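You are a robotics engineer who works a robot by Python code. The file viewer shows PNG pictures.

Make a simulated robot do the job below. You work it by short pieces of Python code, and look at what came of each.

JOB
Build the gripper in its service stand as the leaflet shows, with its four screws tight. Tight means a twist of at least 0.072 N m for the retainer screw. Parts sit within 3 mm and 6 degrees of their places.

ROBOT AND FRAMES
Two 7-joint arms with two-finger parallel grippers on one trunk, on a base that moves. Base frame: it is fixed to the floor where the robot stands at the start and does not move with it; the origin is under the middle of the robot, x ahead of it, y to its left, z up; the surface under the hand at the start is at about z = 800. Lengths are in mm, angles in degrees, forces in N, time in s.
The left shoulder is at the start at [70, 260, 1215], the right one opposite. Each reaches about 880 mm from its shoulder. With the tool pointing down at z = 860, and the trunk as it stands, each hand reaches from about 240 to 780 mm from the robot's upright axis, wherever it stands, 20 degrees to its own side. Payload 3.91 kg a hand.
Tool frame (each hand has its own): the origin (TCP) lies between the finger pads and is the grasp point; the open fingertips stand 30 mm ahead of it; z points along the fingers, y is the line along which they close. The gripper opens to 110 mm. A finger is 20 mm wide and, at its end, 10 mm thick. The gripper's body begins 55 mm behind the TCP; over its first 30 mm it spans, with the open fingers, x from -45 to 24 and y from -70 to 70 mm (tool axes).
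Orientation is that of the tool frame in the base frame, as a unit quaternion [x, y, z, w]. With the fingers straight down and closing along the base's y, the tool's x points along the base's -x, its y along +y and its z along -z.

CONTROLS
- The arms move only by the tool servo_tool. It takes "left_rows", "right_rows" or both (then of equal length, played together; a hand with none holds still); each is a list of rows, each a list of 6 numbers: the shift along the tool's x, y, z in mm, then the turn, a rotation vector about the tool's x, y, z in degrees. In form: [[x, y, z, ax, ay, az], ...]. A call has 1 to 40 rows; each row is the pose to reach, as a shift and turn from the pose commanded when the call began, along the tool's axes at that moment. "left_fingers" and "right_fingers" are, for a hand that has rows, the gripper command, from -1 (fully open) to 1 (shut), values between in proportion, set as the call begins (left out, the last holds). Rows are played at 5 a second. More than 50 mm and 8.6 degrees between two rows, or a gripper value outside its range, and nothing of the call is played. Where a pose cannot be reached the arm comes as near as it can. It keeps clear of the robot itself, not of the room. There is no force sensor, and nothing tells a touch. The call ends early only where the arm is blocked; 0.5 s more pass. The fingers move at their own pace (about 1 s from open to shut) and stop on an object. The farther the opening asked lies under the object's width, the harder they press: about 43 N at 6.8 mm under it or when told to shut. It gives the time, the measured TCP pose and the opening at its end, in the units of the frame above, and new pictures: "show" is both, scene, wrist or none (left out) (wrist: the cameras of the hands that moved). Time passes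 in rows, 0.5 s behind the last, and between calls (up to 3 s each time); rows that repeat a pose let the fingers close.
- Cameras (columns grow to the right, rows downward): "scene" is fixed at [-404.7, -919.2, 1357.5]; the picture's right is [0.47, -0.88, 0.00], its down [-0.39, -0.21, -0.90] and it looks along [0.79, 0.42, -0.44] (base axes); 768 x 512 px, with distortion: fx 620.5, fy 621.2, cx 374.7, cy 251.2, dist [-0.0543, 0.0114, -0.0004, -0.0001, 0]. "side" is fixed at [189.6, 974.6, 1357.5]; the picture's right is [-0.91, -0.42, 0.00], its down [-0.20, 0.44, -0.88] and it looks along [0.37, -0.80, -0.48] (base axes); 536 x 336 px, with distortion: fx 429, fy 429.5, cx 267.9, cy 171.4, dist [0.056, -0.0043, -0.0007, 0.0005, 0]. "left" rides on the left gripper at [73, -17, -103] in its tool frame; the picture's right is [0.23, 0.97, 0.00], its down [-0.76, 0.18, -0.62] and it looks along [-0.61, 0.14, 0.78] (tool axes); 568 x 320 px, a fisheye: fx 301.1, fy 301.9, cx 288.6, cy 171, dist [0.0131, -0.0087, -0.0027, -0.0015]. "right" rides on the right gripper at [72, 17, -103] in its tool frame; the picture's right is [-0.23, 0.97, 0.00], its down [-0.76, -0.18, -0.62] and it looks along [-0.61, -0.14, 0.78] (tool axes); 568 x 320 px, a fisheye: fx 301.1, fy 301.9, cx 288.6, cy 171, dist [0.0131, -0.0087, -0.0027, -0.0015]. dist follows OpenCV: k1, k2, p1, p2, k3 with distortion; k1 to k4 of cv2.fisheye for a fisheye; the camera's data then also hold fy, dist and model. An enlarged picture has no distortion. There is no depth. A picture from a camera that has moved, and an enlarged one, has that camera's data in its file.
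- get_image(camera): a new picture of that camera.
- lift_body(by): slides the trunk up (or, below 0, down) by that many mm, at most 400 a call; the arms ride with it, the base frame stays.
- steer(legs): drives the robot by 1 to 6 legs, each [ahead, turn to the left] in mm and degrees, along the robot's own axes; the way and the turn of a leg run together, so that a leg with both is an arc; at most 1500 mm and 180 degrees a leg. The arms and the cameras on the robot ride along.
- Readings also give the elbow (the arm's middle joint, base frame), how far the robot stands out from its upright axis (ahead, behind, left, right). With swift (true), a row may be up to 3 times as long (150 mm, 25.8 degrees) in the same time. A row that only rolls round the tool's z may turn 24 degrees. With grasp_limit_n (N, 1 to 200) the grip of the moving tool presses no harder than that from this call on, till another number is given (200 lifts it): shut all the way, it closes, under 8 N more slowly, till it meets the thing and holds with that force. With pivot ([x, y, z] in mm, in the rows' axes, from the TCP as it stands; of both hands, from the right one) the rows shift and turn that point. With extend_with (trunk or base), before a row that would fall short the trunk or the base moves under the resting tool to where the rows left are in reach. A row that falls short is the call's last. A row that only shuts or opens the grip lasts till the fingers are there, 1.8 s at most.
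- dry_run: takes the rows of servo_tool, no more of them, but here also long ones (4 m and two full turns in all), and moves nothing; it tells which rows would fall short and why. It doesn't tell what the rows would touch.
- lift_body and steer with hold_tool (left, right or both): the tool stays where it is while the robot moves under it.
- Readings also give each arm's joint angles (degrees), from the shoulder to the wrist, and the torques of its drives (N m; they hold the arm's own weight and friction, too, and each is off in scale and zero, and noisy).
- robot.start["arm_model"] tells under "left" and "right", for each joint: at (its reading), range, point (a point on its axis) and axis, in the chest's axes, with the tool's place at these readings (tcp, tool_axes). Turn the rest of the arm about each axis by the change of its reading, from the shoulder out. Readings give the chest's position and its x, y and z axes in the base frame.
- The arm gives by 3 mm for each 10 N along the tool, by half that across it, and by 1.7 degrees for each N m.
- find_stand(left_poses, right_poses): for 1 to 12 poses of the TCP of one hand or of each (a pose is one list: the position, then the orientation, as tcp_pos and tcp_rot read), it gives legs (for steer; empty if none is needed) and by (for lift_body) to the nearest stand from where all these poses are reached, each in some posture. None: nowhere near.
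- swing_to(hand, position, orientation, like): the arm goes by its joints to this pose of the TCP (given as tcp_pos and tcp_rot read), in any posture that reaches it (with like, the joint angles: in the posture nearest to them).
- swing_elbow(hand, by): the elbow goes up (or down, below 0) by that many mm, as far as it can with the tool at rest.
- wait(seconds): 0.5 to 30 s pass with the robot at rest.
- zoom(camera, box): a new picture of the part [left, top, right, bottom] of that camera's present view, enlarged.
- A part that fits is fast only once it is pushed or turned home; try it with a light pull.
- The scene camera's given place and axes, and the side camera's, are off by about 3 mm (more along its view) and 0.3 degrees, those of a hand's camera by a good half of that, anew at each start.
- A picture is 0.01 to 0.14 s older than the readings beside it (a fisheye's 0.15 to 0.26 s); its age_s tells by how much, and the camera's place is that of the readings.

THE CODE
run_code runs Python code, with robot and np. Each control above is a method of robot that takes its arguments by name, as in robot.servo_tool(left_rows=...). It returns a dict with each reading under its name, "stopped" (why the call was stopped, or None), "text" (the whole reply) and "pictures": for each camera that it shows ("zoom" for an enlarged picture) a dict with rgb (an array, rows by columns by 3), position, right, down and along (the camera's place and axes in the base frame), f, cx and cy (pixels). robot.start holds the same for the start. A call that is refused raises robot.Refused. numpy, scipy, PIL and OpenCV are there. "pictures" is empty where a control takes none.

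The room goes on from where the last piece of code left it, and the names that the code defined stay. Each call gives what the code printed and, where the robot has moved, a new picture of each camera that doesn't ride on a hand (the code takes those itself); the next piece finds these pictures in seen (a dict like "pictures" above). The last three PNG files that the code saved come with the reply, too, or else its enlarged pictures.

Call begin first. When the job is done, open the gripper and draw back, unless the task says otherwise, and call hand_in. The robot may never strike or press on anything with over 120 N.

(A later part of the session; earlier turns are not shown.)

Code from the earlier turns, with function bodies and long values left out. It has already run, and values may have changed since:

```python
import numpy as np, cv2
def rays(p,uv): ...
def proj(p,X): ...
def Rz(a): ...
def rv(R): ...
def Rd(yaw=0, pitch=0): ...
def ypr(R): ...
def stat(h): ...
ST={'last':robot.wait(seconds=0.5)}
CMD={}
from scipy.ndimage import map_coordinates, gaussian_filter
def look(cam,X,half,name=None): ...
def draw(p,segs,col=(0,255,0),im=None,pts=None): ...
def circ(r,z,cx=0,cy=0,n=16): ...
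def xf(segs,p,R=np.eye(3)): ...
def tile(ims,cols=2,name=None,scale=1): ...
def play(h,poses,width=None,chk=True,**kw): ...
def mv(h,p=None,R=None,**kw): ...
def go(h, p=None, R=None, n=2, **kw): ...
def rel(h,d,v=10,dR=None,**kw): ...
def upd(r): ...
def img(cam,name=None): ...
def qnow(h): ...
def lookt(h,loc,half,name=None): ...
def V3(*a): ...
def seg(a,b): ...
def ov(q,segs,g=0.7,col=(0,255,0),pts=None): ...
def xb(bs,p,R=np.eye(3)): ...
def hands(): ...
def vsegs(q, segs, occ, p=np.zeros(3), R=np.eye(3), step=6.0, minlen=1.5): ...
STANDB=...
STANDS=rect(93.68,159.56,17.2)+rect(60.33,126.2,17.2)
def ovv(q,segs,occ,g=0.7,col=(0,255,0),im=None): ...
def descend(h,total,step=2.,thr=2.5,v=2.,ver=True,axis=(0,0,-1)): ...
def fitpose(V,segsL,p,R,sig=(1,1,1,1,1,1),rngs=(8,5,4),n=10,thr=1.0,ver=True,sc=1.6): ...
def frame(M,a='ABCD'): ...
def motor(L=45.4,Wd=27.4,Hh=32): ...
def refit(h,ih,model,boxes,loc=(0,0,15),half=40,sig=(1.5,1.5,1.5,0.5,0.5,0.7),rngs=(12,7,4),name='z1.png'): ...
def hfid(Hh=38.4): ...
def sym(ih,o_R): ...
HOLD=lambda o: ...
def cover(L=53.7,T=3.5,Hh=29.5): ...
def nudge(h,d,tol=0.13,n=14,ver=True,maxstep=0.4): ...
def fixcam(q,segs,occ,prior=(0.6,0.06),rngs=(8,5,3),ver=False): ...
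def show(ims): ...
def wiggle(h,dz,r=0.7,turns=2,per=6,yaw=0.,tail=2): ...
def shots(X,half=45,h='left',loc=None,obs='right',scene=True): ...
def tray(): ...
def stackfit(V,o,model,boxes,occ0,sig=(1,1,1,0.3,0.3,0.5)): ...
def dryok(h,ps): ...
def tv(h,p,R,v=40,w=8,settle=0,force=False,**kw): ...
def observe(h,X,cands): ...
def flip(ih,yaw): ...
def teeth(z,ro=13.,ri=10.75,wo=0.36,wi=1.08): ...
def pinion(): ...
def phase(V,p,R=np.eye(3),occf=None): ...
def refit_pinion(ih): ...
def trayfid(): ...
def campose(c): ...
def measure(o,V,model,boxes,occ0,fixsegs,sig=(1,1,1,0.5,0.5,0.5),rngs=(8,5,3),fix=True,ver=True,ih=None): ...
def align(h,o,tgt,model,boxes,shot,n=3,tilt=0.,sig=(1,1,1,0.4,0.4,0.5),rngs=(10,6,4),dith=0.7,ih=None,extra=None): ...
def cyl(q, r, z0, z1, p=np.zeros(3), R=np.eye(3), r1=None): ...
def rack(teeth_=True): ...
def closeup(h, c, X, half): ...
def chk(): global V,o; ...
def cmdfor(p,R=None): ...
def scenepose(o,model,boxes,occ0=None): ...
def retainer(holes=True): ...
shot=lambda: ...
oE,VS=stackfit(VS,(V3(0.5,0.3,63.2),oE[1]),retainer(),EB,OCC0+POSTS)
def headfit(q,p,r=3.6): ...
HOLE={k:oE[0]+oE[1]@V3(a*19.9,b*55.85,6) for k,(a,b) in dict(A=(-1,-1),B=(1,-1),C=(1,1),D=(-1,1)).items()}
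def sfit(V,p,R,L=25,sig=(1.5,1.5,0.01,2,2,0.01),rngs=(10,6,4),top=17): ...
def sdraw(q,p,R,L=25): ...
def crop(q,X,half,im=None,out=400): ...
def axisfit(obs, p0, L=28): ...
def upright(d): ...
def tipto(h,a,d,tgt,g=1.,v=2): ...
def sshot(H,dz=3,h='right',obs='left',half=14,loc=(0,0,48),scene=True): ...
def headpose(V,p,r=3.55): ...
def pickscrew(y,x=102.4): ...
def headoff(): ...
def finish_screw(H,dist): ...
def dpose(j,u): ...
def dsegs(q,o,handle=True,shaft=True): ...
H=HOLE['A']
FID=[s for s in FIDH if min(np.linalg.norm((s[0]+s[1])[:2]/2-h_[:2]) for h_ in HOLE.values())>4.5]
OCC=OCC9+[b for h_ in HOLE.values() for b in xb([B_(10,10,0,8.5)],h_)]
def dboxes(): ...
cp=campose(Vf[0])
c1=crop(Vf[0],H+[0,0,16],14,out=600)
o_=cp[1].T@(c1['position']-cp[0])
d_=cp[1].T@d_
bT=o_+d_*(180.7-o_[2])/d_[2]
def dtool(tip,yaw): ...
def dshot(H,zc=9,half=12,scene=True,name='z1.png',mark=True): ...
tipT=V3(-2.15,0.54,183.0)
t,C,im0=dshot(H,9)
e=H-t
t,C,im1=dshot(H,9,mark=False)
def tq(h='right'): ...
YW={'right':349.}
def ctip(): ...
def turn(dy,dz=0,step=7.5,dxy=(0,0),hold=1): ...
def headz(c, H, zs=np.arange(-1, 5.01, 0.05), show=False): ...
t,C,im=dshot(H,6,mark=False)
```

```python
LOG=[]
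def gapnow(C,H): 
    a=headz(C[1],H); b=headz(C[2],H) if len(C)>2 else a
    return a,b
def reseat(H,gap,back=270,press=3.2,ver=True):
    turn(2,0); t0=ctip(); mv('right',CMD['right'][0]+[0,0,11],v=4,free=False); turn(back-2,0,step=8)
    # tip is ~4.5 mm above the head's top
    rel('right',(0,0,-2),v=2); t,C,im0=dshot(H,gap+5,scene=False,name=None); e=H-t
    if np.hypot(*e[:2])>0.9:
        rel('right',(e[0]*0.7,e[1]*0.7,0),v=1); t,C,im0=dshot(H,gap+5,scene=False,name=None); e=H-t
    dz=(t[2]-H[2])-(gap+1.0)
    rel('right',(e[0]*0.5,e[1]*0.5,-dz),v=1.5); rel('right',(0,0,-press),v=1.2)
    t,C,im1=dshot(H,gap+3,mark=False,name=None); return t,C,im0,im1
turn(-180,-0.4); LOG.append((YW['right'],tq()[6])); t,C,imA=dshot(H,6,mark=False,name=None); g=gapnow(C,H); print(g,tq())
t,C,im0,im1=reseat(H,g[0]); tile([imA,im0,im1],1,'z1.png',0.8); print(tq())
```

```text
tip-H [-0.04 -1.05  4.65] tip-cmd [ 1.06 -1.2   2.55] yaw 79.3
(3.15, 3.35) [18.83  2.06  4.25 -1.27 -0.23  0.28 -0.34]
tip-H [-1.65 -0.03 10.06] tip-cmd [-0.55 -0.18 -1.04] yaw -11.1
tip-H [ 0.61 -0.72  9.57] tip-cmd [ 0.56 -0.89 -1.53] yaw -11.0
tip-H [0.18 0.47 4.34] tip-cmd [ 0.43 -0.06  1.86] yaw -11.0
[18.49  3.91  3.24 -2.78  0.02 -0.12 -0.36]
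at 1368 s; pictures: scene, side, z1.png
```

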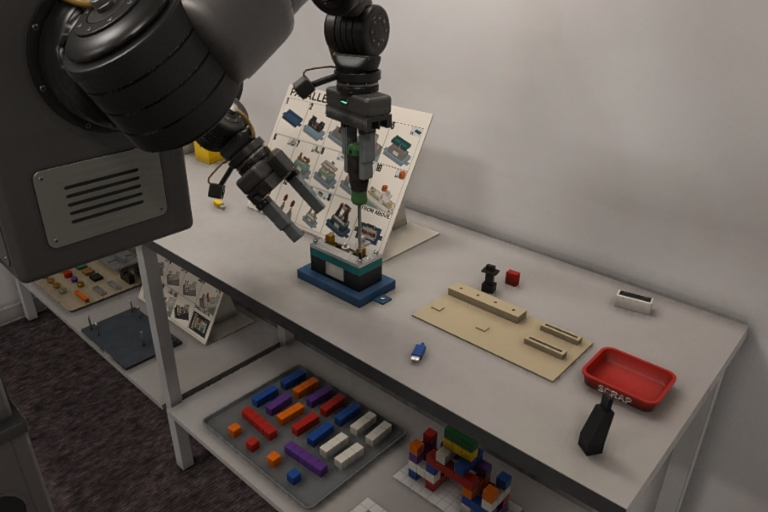

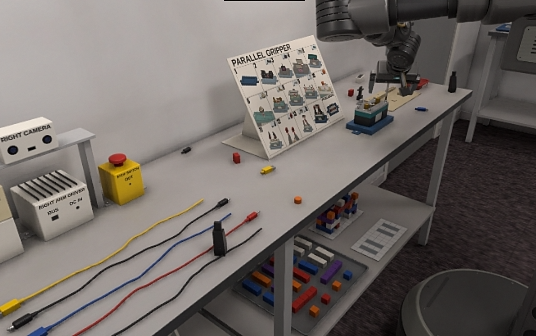

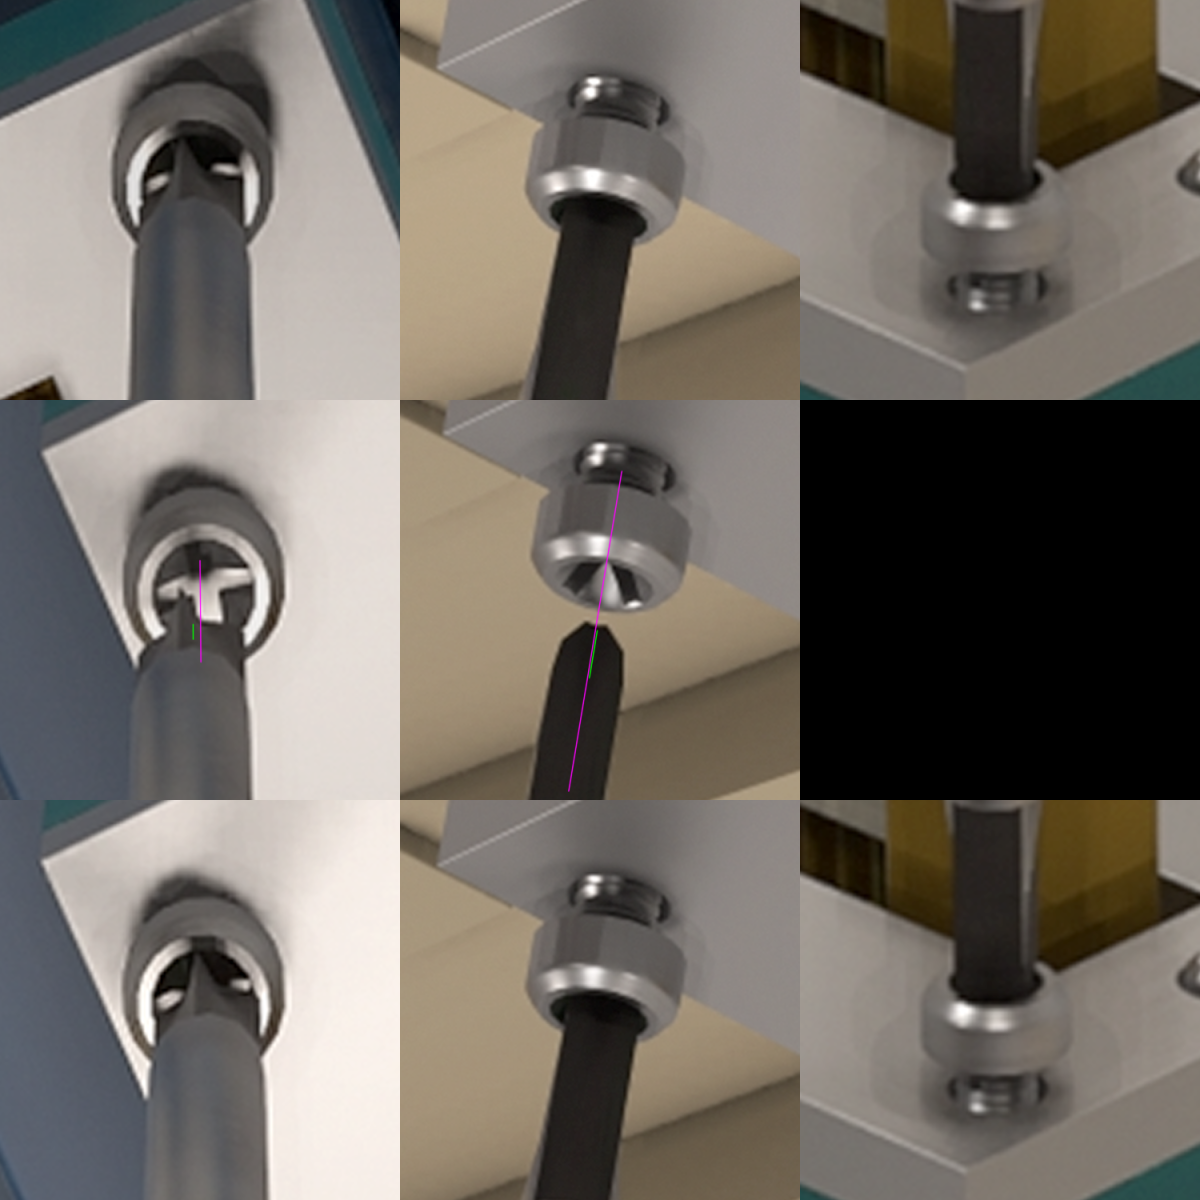

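```python
def strokes(H,n,g0,stopgap=0.75):
    ims=[]; g=g0
    for k in range(n):
        tl=[]
        for i in range(3):
            turn(-90,-0.2); tl.append(tq()[6])
            if abs(tl[-1]-T7)>0.1: print('torque!',tl); return g,ims
        t,C,imA=dshot(H,4,mark=False,name=None); gg=gapnow(C,H); print('  gap',gg,'tq',tl); ims.append(imA); LOG.append((gg,tl))
        ok=min(abs(g-0.6-gg[0]),abs(g-0.6-gg[1]+0.2))<0.25; g=g-0.6
        t,C,im0,im1=reseat(H,g)
        if not ok: print('gap not as expected'); ims.append(im1); break
        if g-0.6<stopgap-0.6: break
    return g,ims
T7=-0.34
g,ims=strokes(H,4,3.15); tile(ims,1,'z1.png',0.6); print(g)
```

```text
tip-H [-0.02  0.38  3.64] tip-cmd [ 0.23 -0.16  1.76] yaw 79.2
  gap (2.6, 2.8) tq [np.float64(-0.34), np.float64(-0.32), np.float64(-0.35)]
tip-H [ 0.03  0.44 10.23] tip-cmd [ 0.28 -0.09 -0.64] yaw -11.1
tip-H [-1.53  0.51  4.54] tip-cmd [-1.27  0.19  3.55] yaw -11.0
tip-H [-0.23  0.2   3.16] tip-cmd [ 0.03 -0.11  2.76] yaw 79.3
  gap (2.0, 2.2) tq [np.float64(-0.34), np.float64(-0.36), np.float64(-0.3)]
tip-H [0.18 0.44 9.05] tip-cmd [ 0.45  0.12 -0.34] yaw -10.8
tip-H [-0.    0.45  3.23] tip-cmd [0.35 0.36 3.14] yaw -10.9
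tip-H [-0.27  0.38  2.17] tip-cmd [0.09 0.28 2.68] yaw 79.1
  gap (1.4, 1.65) tq [np.float64(-0.32), np.float64(-0.32), np.float64(-0.35)]
tip-H [ 0.58 -0.67  8.45] tip-cmd [ 0.93 -0.76 -0.04] yaw -11.0
tip-H [0.09 0.44 2.32] tip-cmd [0.74 0.01 3.13] yaw -11.0
tip-H [-0.23  0.38  1.41] tip-cmd [ 0.41 -0.04  2.83] yaw 79.3
  gap (0.8, 2.5) tq [np.float64(-0.35), np.float64(-0.34), np.float64(-0.33)]
tip-H [1.   0.75 7.11] tip-cmd [ 1.64  0.32 -0.48] yaw -10.9
tip-H [-0.37 -0.62  6.63] tip-cmd [ 0.98 -0.52 -0.95] yaw -10.9
tip-H [-1.44  0.61  2.76] tip-cmd [-0.28  0.4   3.25] yaw -10.9
0.7499999999999997
at 1458 s; pictures: scene, side, z1.png
```

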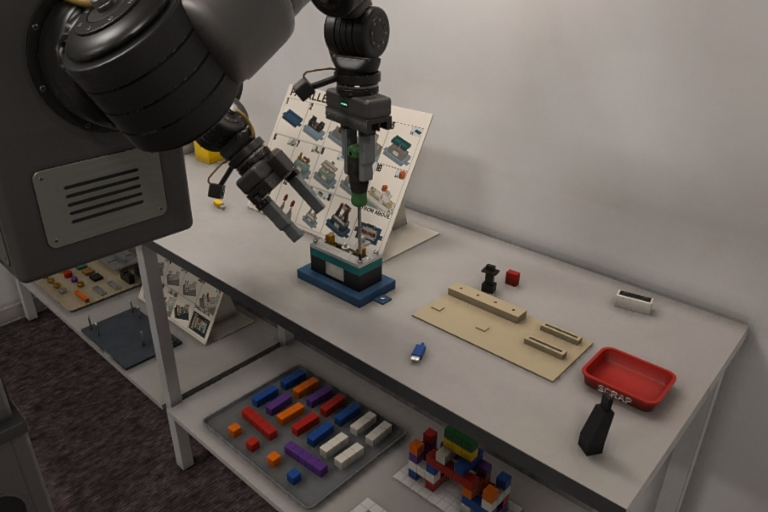

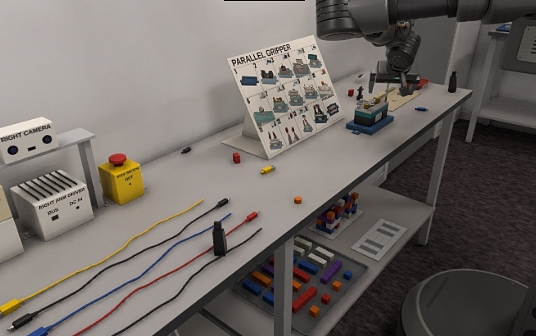

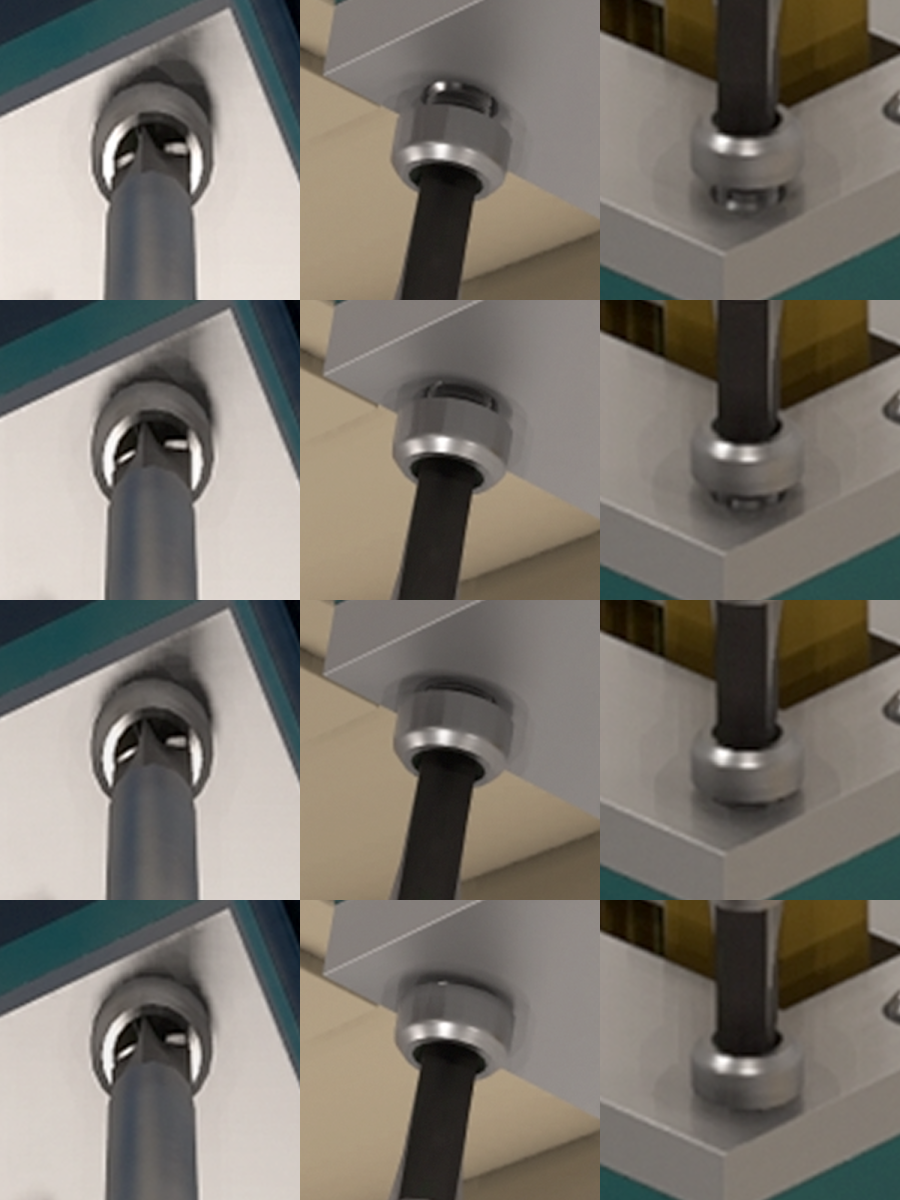

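```python
T7=-0.336
def tq7(n=1):
    v=[tq()[6]]
    for i in range(n-1): upd(robot.wait(seconds=0.5)); v.append(tq()[6])
    return float(np.mean(v))-T7
def creep(total,step,thr=0.05,n=1,dzk=0.8/360):
    done=0; log=[]
    while done<total-1e-6:
        s=min(step,total-done); turn(-s,-s*dzk); done+=s; a=tq7(n)
        if abs(a)>thr*0.8: a=tq7(4)
        log.append((round(done),round(a,3)))
        if abs(a)>thr: break
    print('creep',log); return done,a
t,C,im0=dshot(H,4,mark=False,name=None)
dn,a=creep(270,22.5); t,C,im1=dshot(H,4,mark=False,name=None); print(gapnow(C,H)); tile([im0,im1],1,'z1.png',0.8)
```

```text
tip-H [-1.45  0.62  2.85] tip-cmd [-0.29  0.41  3.34] yaw -10.9
creep [(22, 0.036), (45, -0.004), (68, 0.006), (90, -0.004), (112, 0.006), (135, -0.004), (158, 0.026), (180, -0.024), (202, 0.016), (225, 0.026), (248, 0.036), (270, 0.026)]
tip-H [-0.31  0.33  1.09] tip-cmd [0.85 0.11 2.18] yaw 79.4
(1.6, 1.85)
at 1472 s; pictures: scene, side, z1.png
```

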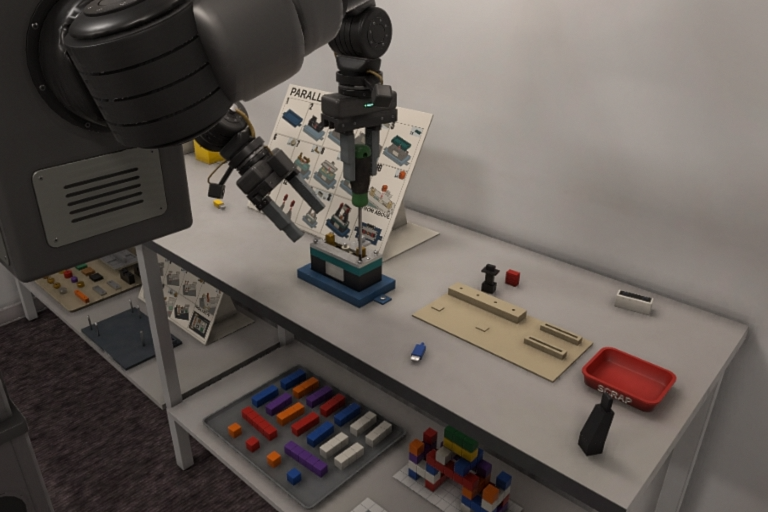

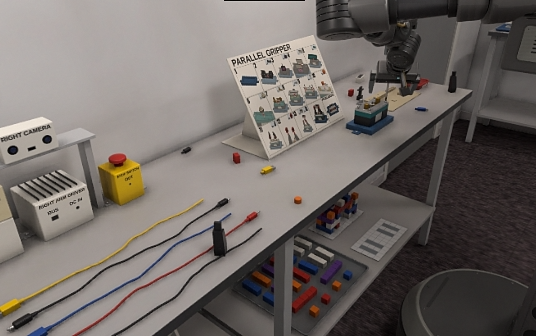

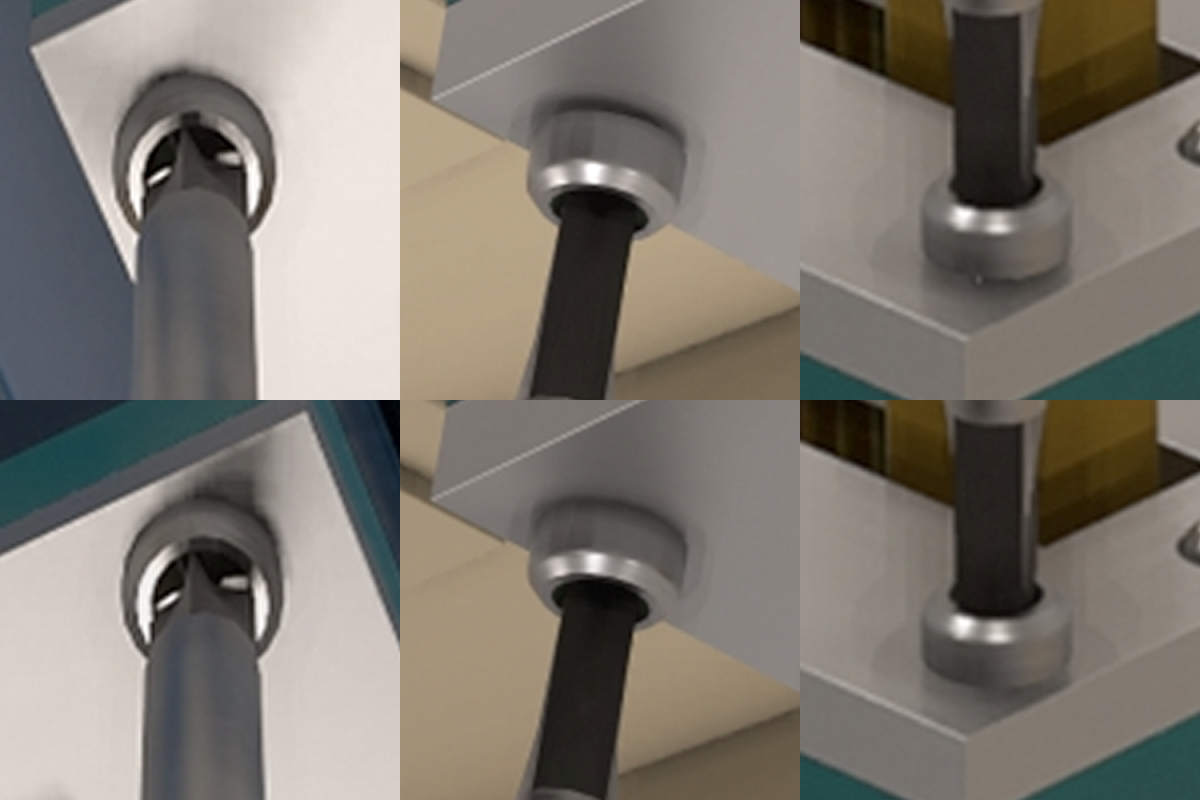

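```python
t,C,im0,im1=reseat(H,0.2,press=3.5)
dn,a=creep(270,10,thr=0.05,n=2); t,C,im2=dshot(H,4,mark=False,name=None); tile([im1,im2],1,'z1.png',0.8); print(YW)
```

```text
tip-H [ 1.47 -0.26  6.68] tip-cmd [ 2.63 -0.48 -1.23] yaw -11.1
tip-H [ 0.24 -0.13  6.12] tip-cmd [ 2.43 -0.53 -1.79] yaw -11.1
tip-H [0.06 0.52 1.34] tip-cmd [2.37 0.06 1.86] yaw -11.1
creep [(10, 0.021), (20, 0.006), (30, 0.001), (40, -0.009), (50, 0.006), (60, -0.009), (70, 0.001), (80, -0.004), (90, 0.011), (100, 0.001), (110, 0.016), (120, 0.011), (130, 0.001), (140, 0.001), (150, 0.031), (160, -0.004), (170, 0.006), (180, 0.036), (190, 0.031), (200, 0.029), (210, 0.031), (220, 0.041), (230, 0.056)]
tip-H [-0.48  0.47  0.94] tip-cmd [1.83 0.   1.96] yaw 119.4
{'right': 119.0}
at 1525 s; pictures: scene, side, z1.png
```

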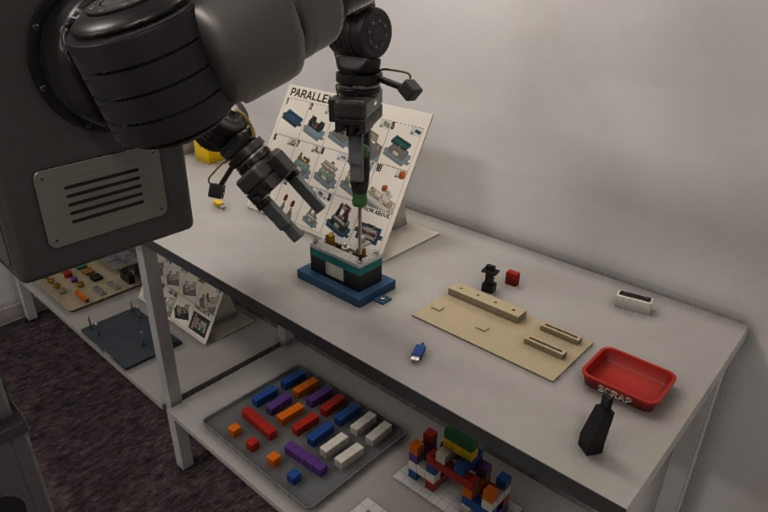

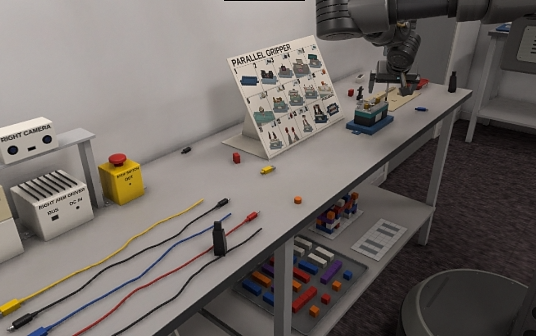

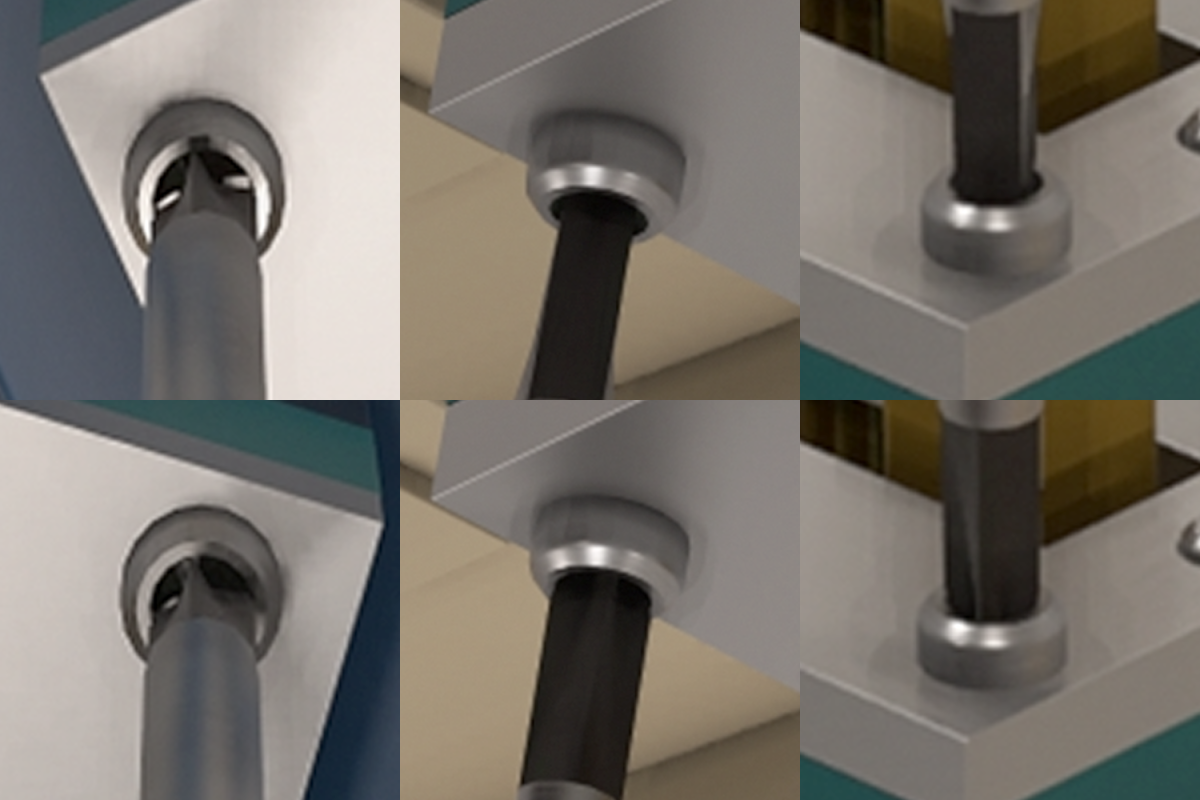

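```python
dn,a=creep(90,10,thr=0.125,n=5); t,C,im2=dshot(H,4,mark=False); print(YW,tq7(10))
```

```text
creep [(10, 0.044), (20, 0.062), (30, 0.084), (40, 0.058), (50, 0.084), (60, 0.116), (70, 0.109), (80, 0.129)]
tip-H [-0.74  1.13  2.01] tip-cmd [1.58 0.67 3.21] yaw 39.4
{'right': 39.0} 0.10200000000000004
at 1562 s; pictures: scene, side, z1.png
```

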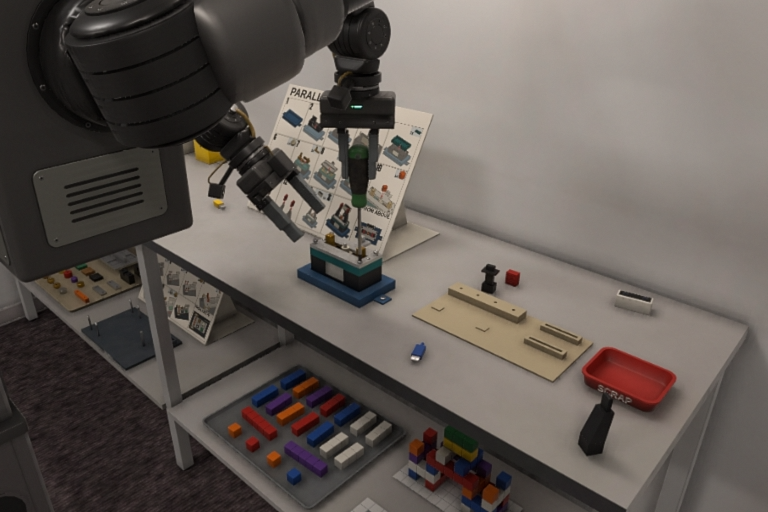

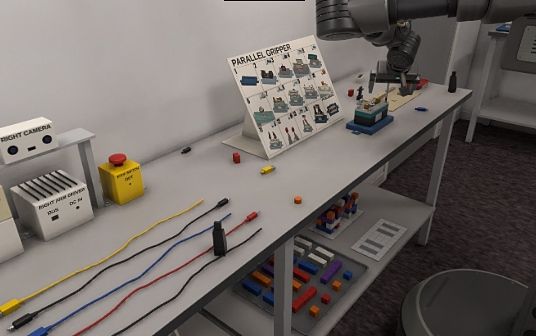

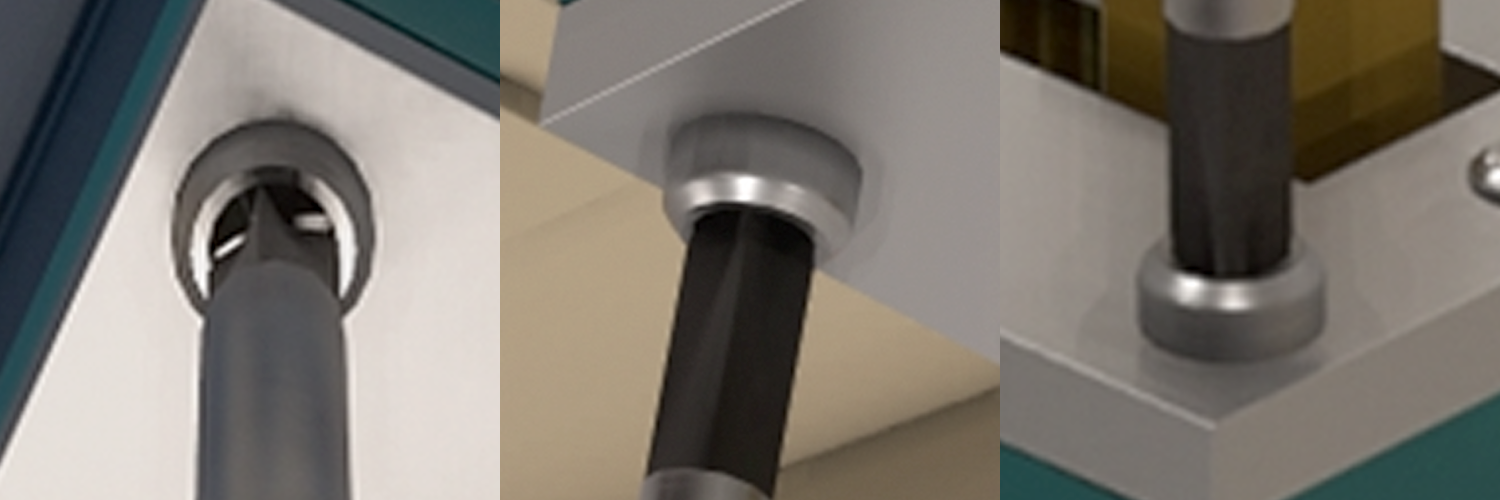

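```python
turn(-10,0,dxy=(0.6,-0.4)); print(tq7(12),YW)
FIN={'A':YW['right']}
turn(1.5,0); print('unloaded',tq7(6)); mv('right',CMD['right'][0]+[0,0,22],v=4,free=False); print('free',tq7(10))
t,C,im=dshot(H,5)
```

```text
0.1426666666666667 {'right': 29.0}
unloaded -0.005666666666666709
free -0.012999999999999956
tip-H [ 0.54  0.92 21.48] tip-cmd [2.25 0.86 0.68] yaw 30.4
at 1578 s; pictures: scene, side, z1.png
```

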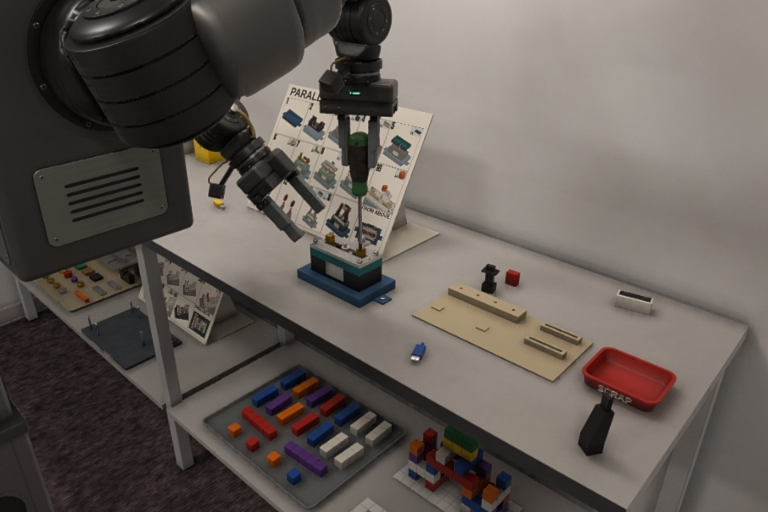

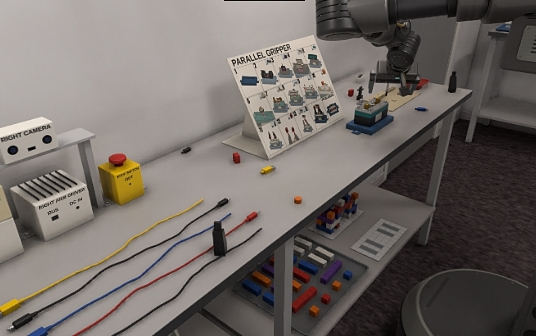

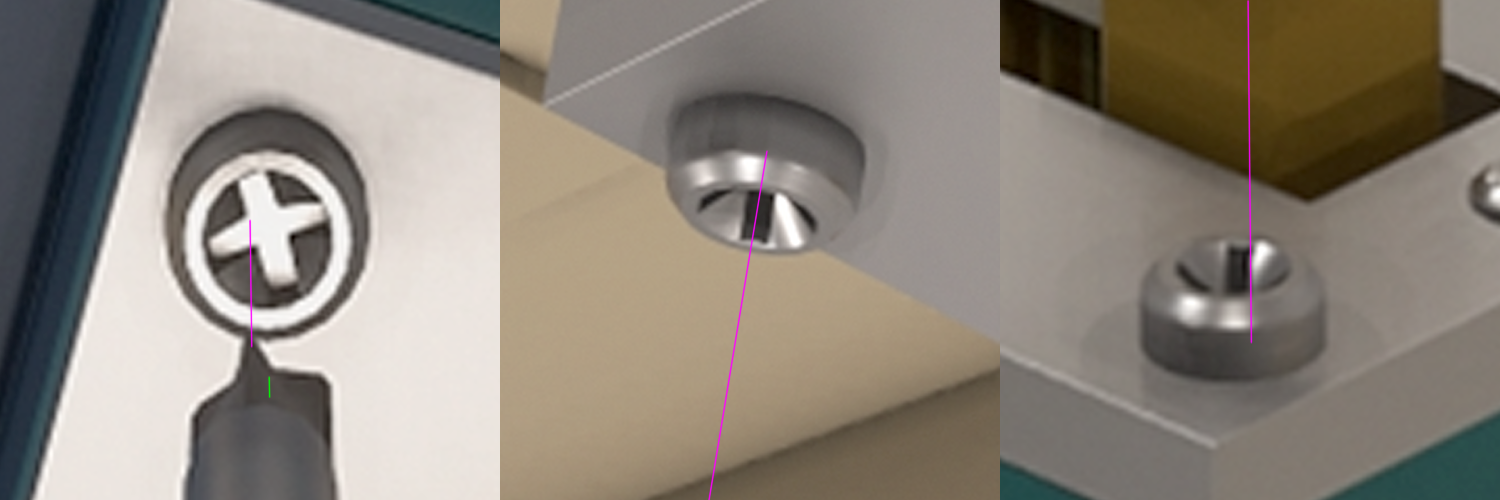

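```python
mv('right',CMD['right'][0]+[0,0,30],v=10)
Vs=[img('right'),look('right',V3(0,0,60),85),look('left',V3(0,-20,50),80),look('scene',V3(0,0,45),75)]
occ=hands()+OCC+dboxes()
Vs=[fixcam(q,STANDS,occ,rngs=(14,8,4,3),ver=True) for q in Vs[1:]]
show([ovv(q,FID+STANDS,occ) for q in Vs])
```

```text
fixcam right [ 0.24  1.3  -0.52  0.05 -0.02  0.03] 0.55 23
fixcam left [-0.36  0.2  -0.98  0.02  0.04 -0.01] 0.42 24
fixcam scene [-0.03 -0.    0.04 -0.03 -0.    0.01] 0.66 26
at 1580 s; pictures: scene, side, z1.png, z2.png
```

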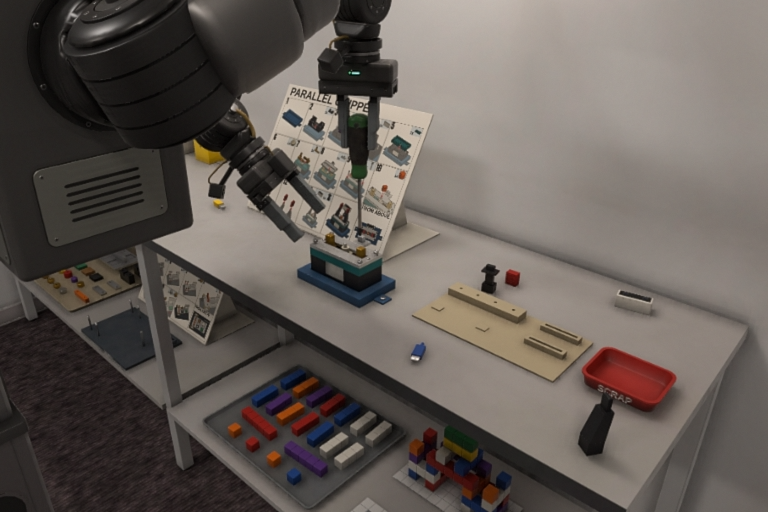

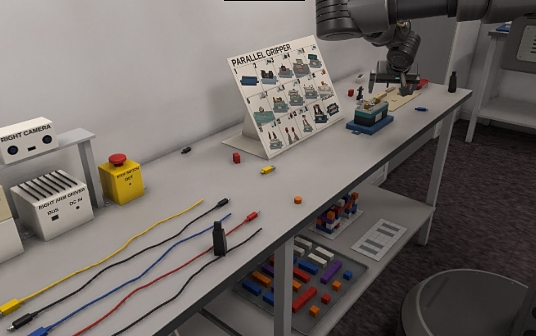

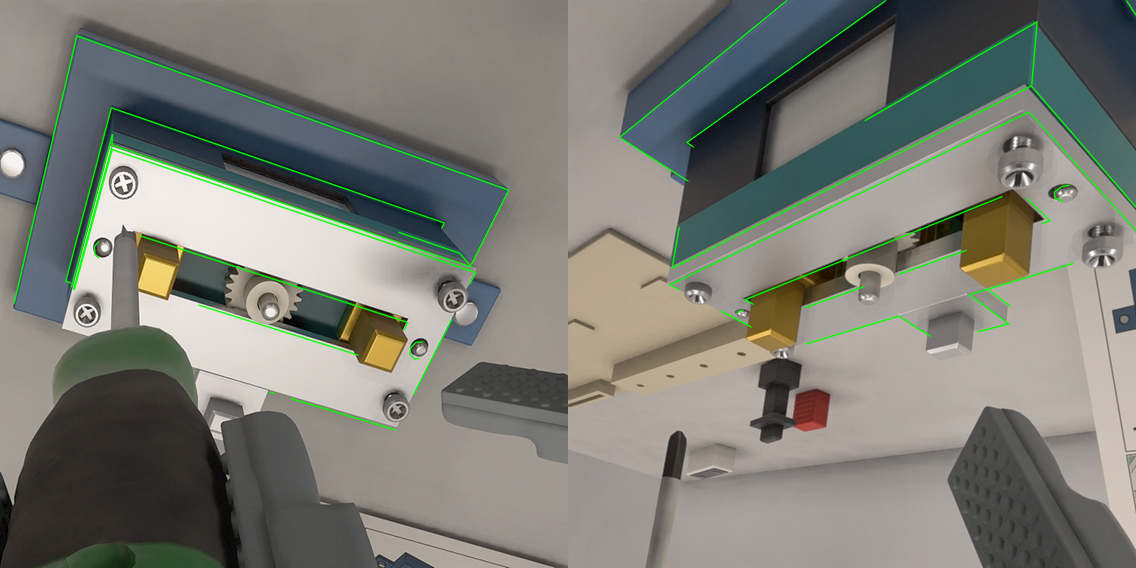

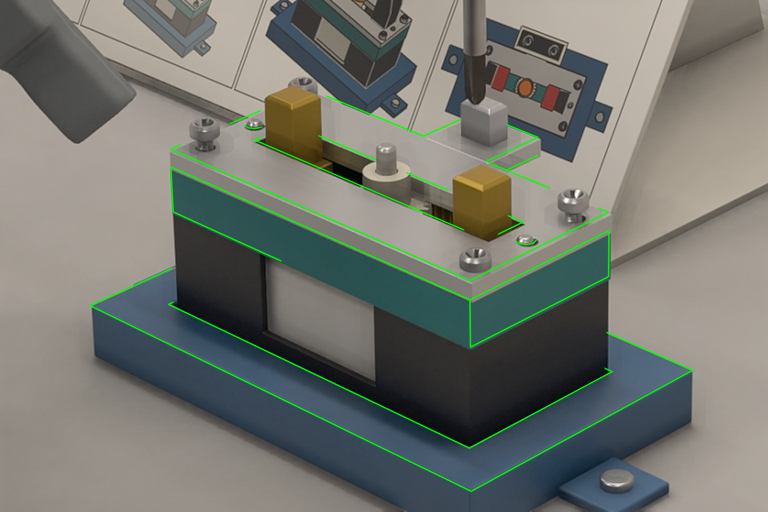

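```python
print(oE[0],rv(oE[1]))
def local(segs,o): return [(o[1].T@(a-o[0]),o[1].T@(b-o[0])) for a,b in segs]
FL=local(FID,oE)
mR=[s for s in FL if s[0][2]>5 and s[1][2]>5]; mT=[s for s in FL if s[0][2]<0.5 and s[1][2]<0.5]
print(len(mR),len(mT),[(a.round(1).tolist(),b.round(1).tolist()) for a,b in mT][:12])
mH=[(V3(sx*28.65,sy*61.5,-44),V3(sx*28.65,sy*61.5,-17)) for sx in(1,-1) for sy in (1,-1)]
for nm,m in (('ret',mR),('tray',mT),('hous',mH)):
    o=fitpose(Vs,[vsegs(q,m,occ,*oE) for q in Vs],*oE,n=5,sig=(1,1,0.3,0.1,0.1,1),rngs=(6,4,3)); print(nm,o[0],rv(o[1]))
```

```text
[ 0.78 -0.22 63.21] [-0.07 -0.02 -0.06]
28 16 [([-28.6, -61.5, -0.0], [28.6, -61.5, -0.0]), ([28.6, -61.5, -0.0], [28.6, -12.8, 0.0]), ([28.6, -12.8, 0.0], [51.3, -12.8, 0.0]), ([51.3, -12.8, 0.0], [51.3, 12.8, 0.0]), ([51.3, 12.8, 0.0], [28.6, 12.8, -0.0]), ([28.6, 12.8, -0.0], [28.6, 61.5, 0.0]), ([28.6, 61.5, 0.0], [-28.6, 61.5, 0.0]), ([-28.6, 61.5, 0.0], [-28.6, -61.5, -0.0]), ([-28.8, -61.6, -14.8], [28.8, -61.6, -14.8]), ([28.8, -61.6, -14.8], [28.8, 61.7, -14.8]), ([28.8, 61.7, -14.8], [-28.8, 61.7, -14.8]), ([-28.8, 61.7, -14.8], [-28.8, -61.6, -14.8])]
fit d [-0.84 -0.72 -0.23  0.16 -0.13  0.25] n 450 med 0.45 inl 0.85
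ret [-0.06 -0.94 62.97] [ 0.09 -0.15  0.2 ]
fit d [-0.4  -0.72 -0.43  0.11 -0.03  0.15] n 208 med 0.70 inl 0.75
tray [ 0.38 -0.94 62.78] [ 0.04 -0.05  0.09]
fit d [-0.78 -0.82  0.    0.01  0.01  0.16] n 37 med 0.27 inl 0.86
hous [ 0.01 -1.04 63.21] [-0.06 -0.02  0.1 ]
at 1580 s; pictures: none, as the robot has not moved
```

```python
HL={k:V3(a*19.9,b*55.85,6) for k,(a,b) in dict(A=(-1,-1),B=(1,-1),C=(1,1),D=(-1,1)).items()}
OCCL=[(oE[1].T@(b[0]-oE[0]),oE[1].T@b[1],b[2],b[3]) for b in OCC]
OCCfix=[b for b in OCC if any(np.allclose(b[2],s[2]) and np.allclose(b[3],s[3]) for s in STANDB)]
OCCL=[l for l,b in zip(OCCL,OCC) if not any(b is f for f in OCCfix)]; print(len(OCC),len(OCCfix),len(OCCL))
def setstack(o):
    global oE,FID,HOLE,OCC
    oE=(np.array(o[0]),o[1]); FID=xf(FL,*oE); HOLE={k:oE[0]+oE[1]@v for k,v in HL.items()}; OCC=OCCfix+xb(OCCL,*oE)
setstack((V3(-0.03,-0.95,63.12),Rz(0.15)))
def crossang(c,Hc):
    # yaw (mod 90) at which the blades match; from the 4th harmonic on a ring in the recess
    g=gaussian_filter(c['rgb'].astype(np.float32).mean(2),1.0); a=np.radians(np.arange(0,360,3)); z=0
    for r in(1.5,1.9,2.3):
        u=proj(c,Hc+np.c_[r*np.cos(a),r*np.sin(a),np.full(len(a),-(2.75-r)*1.1-0.4)]); v=map_coordinates(g,[u[:,1],u[:,0]],order=1); z+=(v*np.exp(4j*a)).mean()
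    return (np.degrees(np.angle(z))/4+2)%90,abs(z)
def hover(k,obs=True):
    H=HOLE[k]; y=YW['right']
    mv('right',np.r_[CMD['right'][0][:2],H[2]+183+55],v=10)
    return H
H=hover('C')
observe('left',H+[0,0,10],[(-60,42,250,24),(-60,38,260,24),(-50,38,260,24)])
tv('right',*dtool(H+[0,0,55],90)); YW['right']=90.; go('right',*dtool(H+[0,0,32],90),n=1,v=8)
t,C,im=dshot(H,6,half=9); Hc=fitpose([C[0]],circ(3.6,0,0,0,12),H+[0,0,8],np.eye(3),sig=(1,1,0.05,.01,.01,.01),rngs=(16,8,5),n=3,ver=False)[0]; print(Hc-H,crossang(C[0],Hc),gapnow(C,H))
```

```text
39 5 34
observer (-60, 42, 250, 24) [-33.26 146.72 152.44]
tip-H [-1.04  0.31 30.01] tip-cmd [-1.04  0.31 -1.99] yaw 90.3
[0.37 0.19 8.01] (np.float64(62.00994605178441), np.float64(105.157809679701)) (3.7, 5.0)
at 1586 s; pictures: scene, side, z1.png
```

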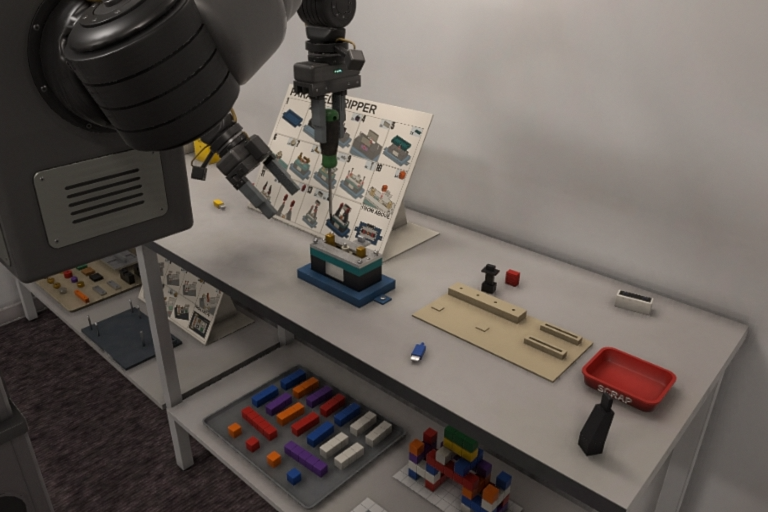

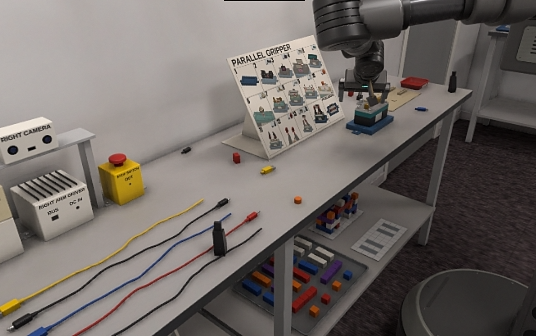

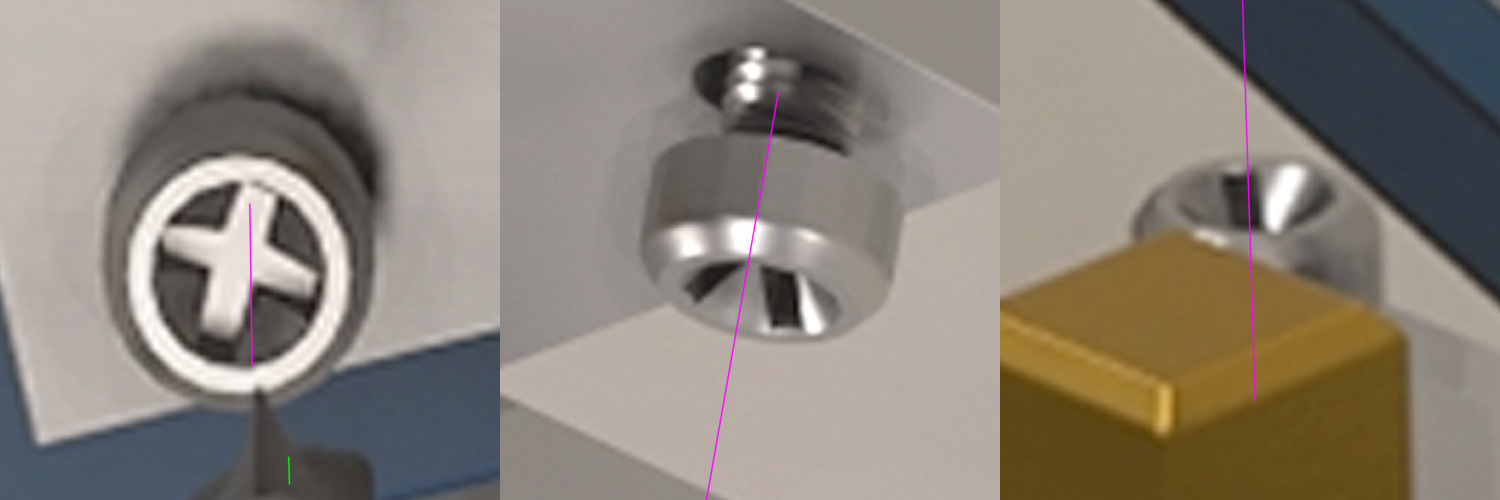

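```python
def engage(H,yaw,gap,press=3.4):
    y0=YW['right']; turn(yaw-y0,0,step=8); go('right',*dtool(H+[0,0,gap+10],yaw),n=1,v=4)
    for it in range(3):
        t,C,im0=dshot(H,gap+5,scene=False,name=None); e=H-t
        if np.hypot(*e[:2])<0.8 and it>0: break
        rel('right',(e[0]*0.7,e[1]*0.7,(gap+6.5+e[2])*0.7),v=1.5)
    dz=(t[2]-H[2])-(gap+1.0)
    rel('right',(e[0]*0.5,e[1]*0.5,-dz),v=1.5); rel('right',(0,0,-press),v=1.2)
    t,C,im1=dshot(H,gap+3,mark=False,name=None); tile([im0,im1],1,'z1.png',0.8); return t,C
H=V3(Hc[0],Hc[1],H[2]); t,C=engage(H,332,3.7); print(gapnow(C,H),tq7(4),qnow('right'))
```

```text
tip-H [-0.59 -0.19 12.4 ] tip-cmd [-0.59 -0.19 -1.3 ] yaw -28.2
tip-H [ 0.7  -0.34 10.35] tip-cmd [ 0.29 -0.47 -1.81] yaw -28.3
tip-H [0.25 0.08 4.53] tip-cmd [ 0.19 -0.22  1.43] yaw -28.2
(3.75, 5.0) -0.013999999999999957 [ 116.8  -15.3 -127.7   77.4  -50.    34.4 -146.3]
at 1601 s; pictures: scene, side, z1.png
```

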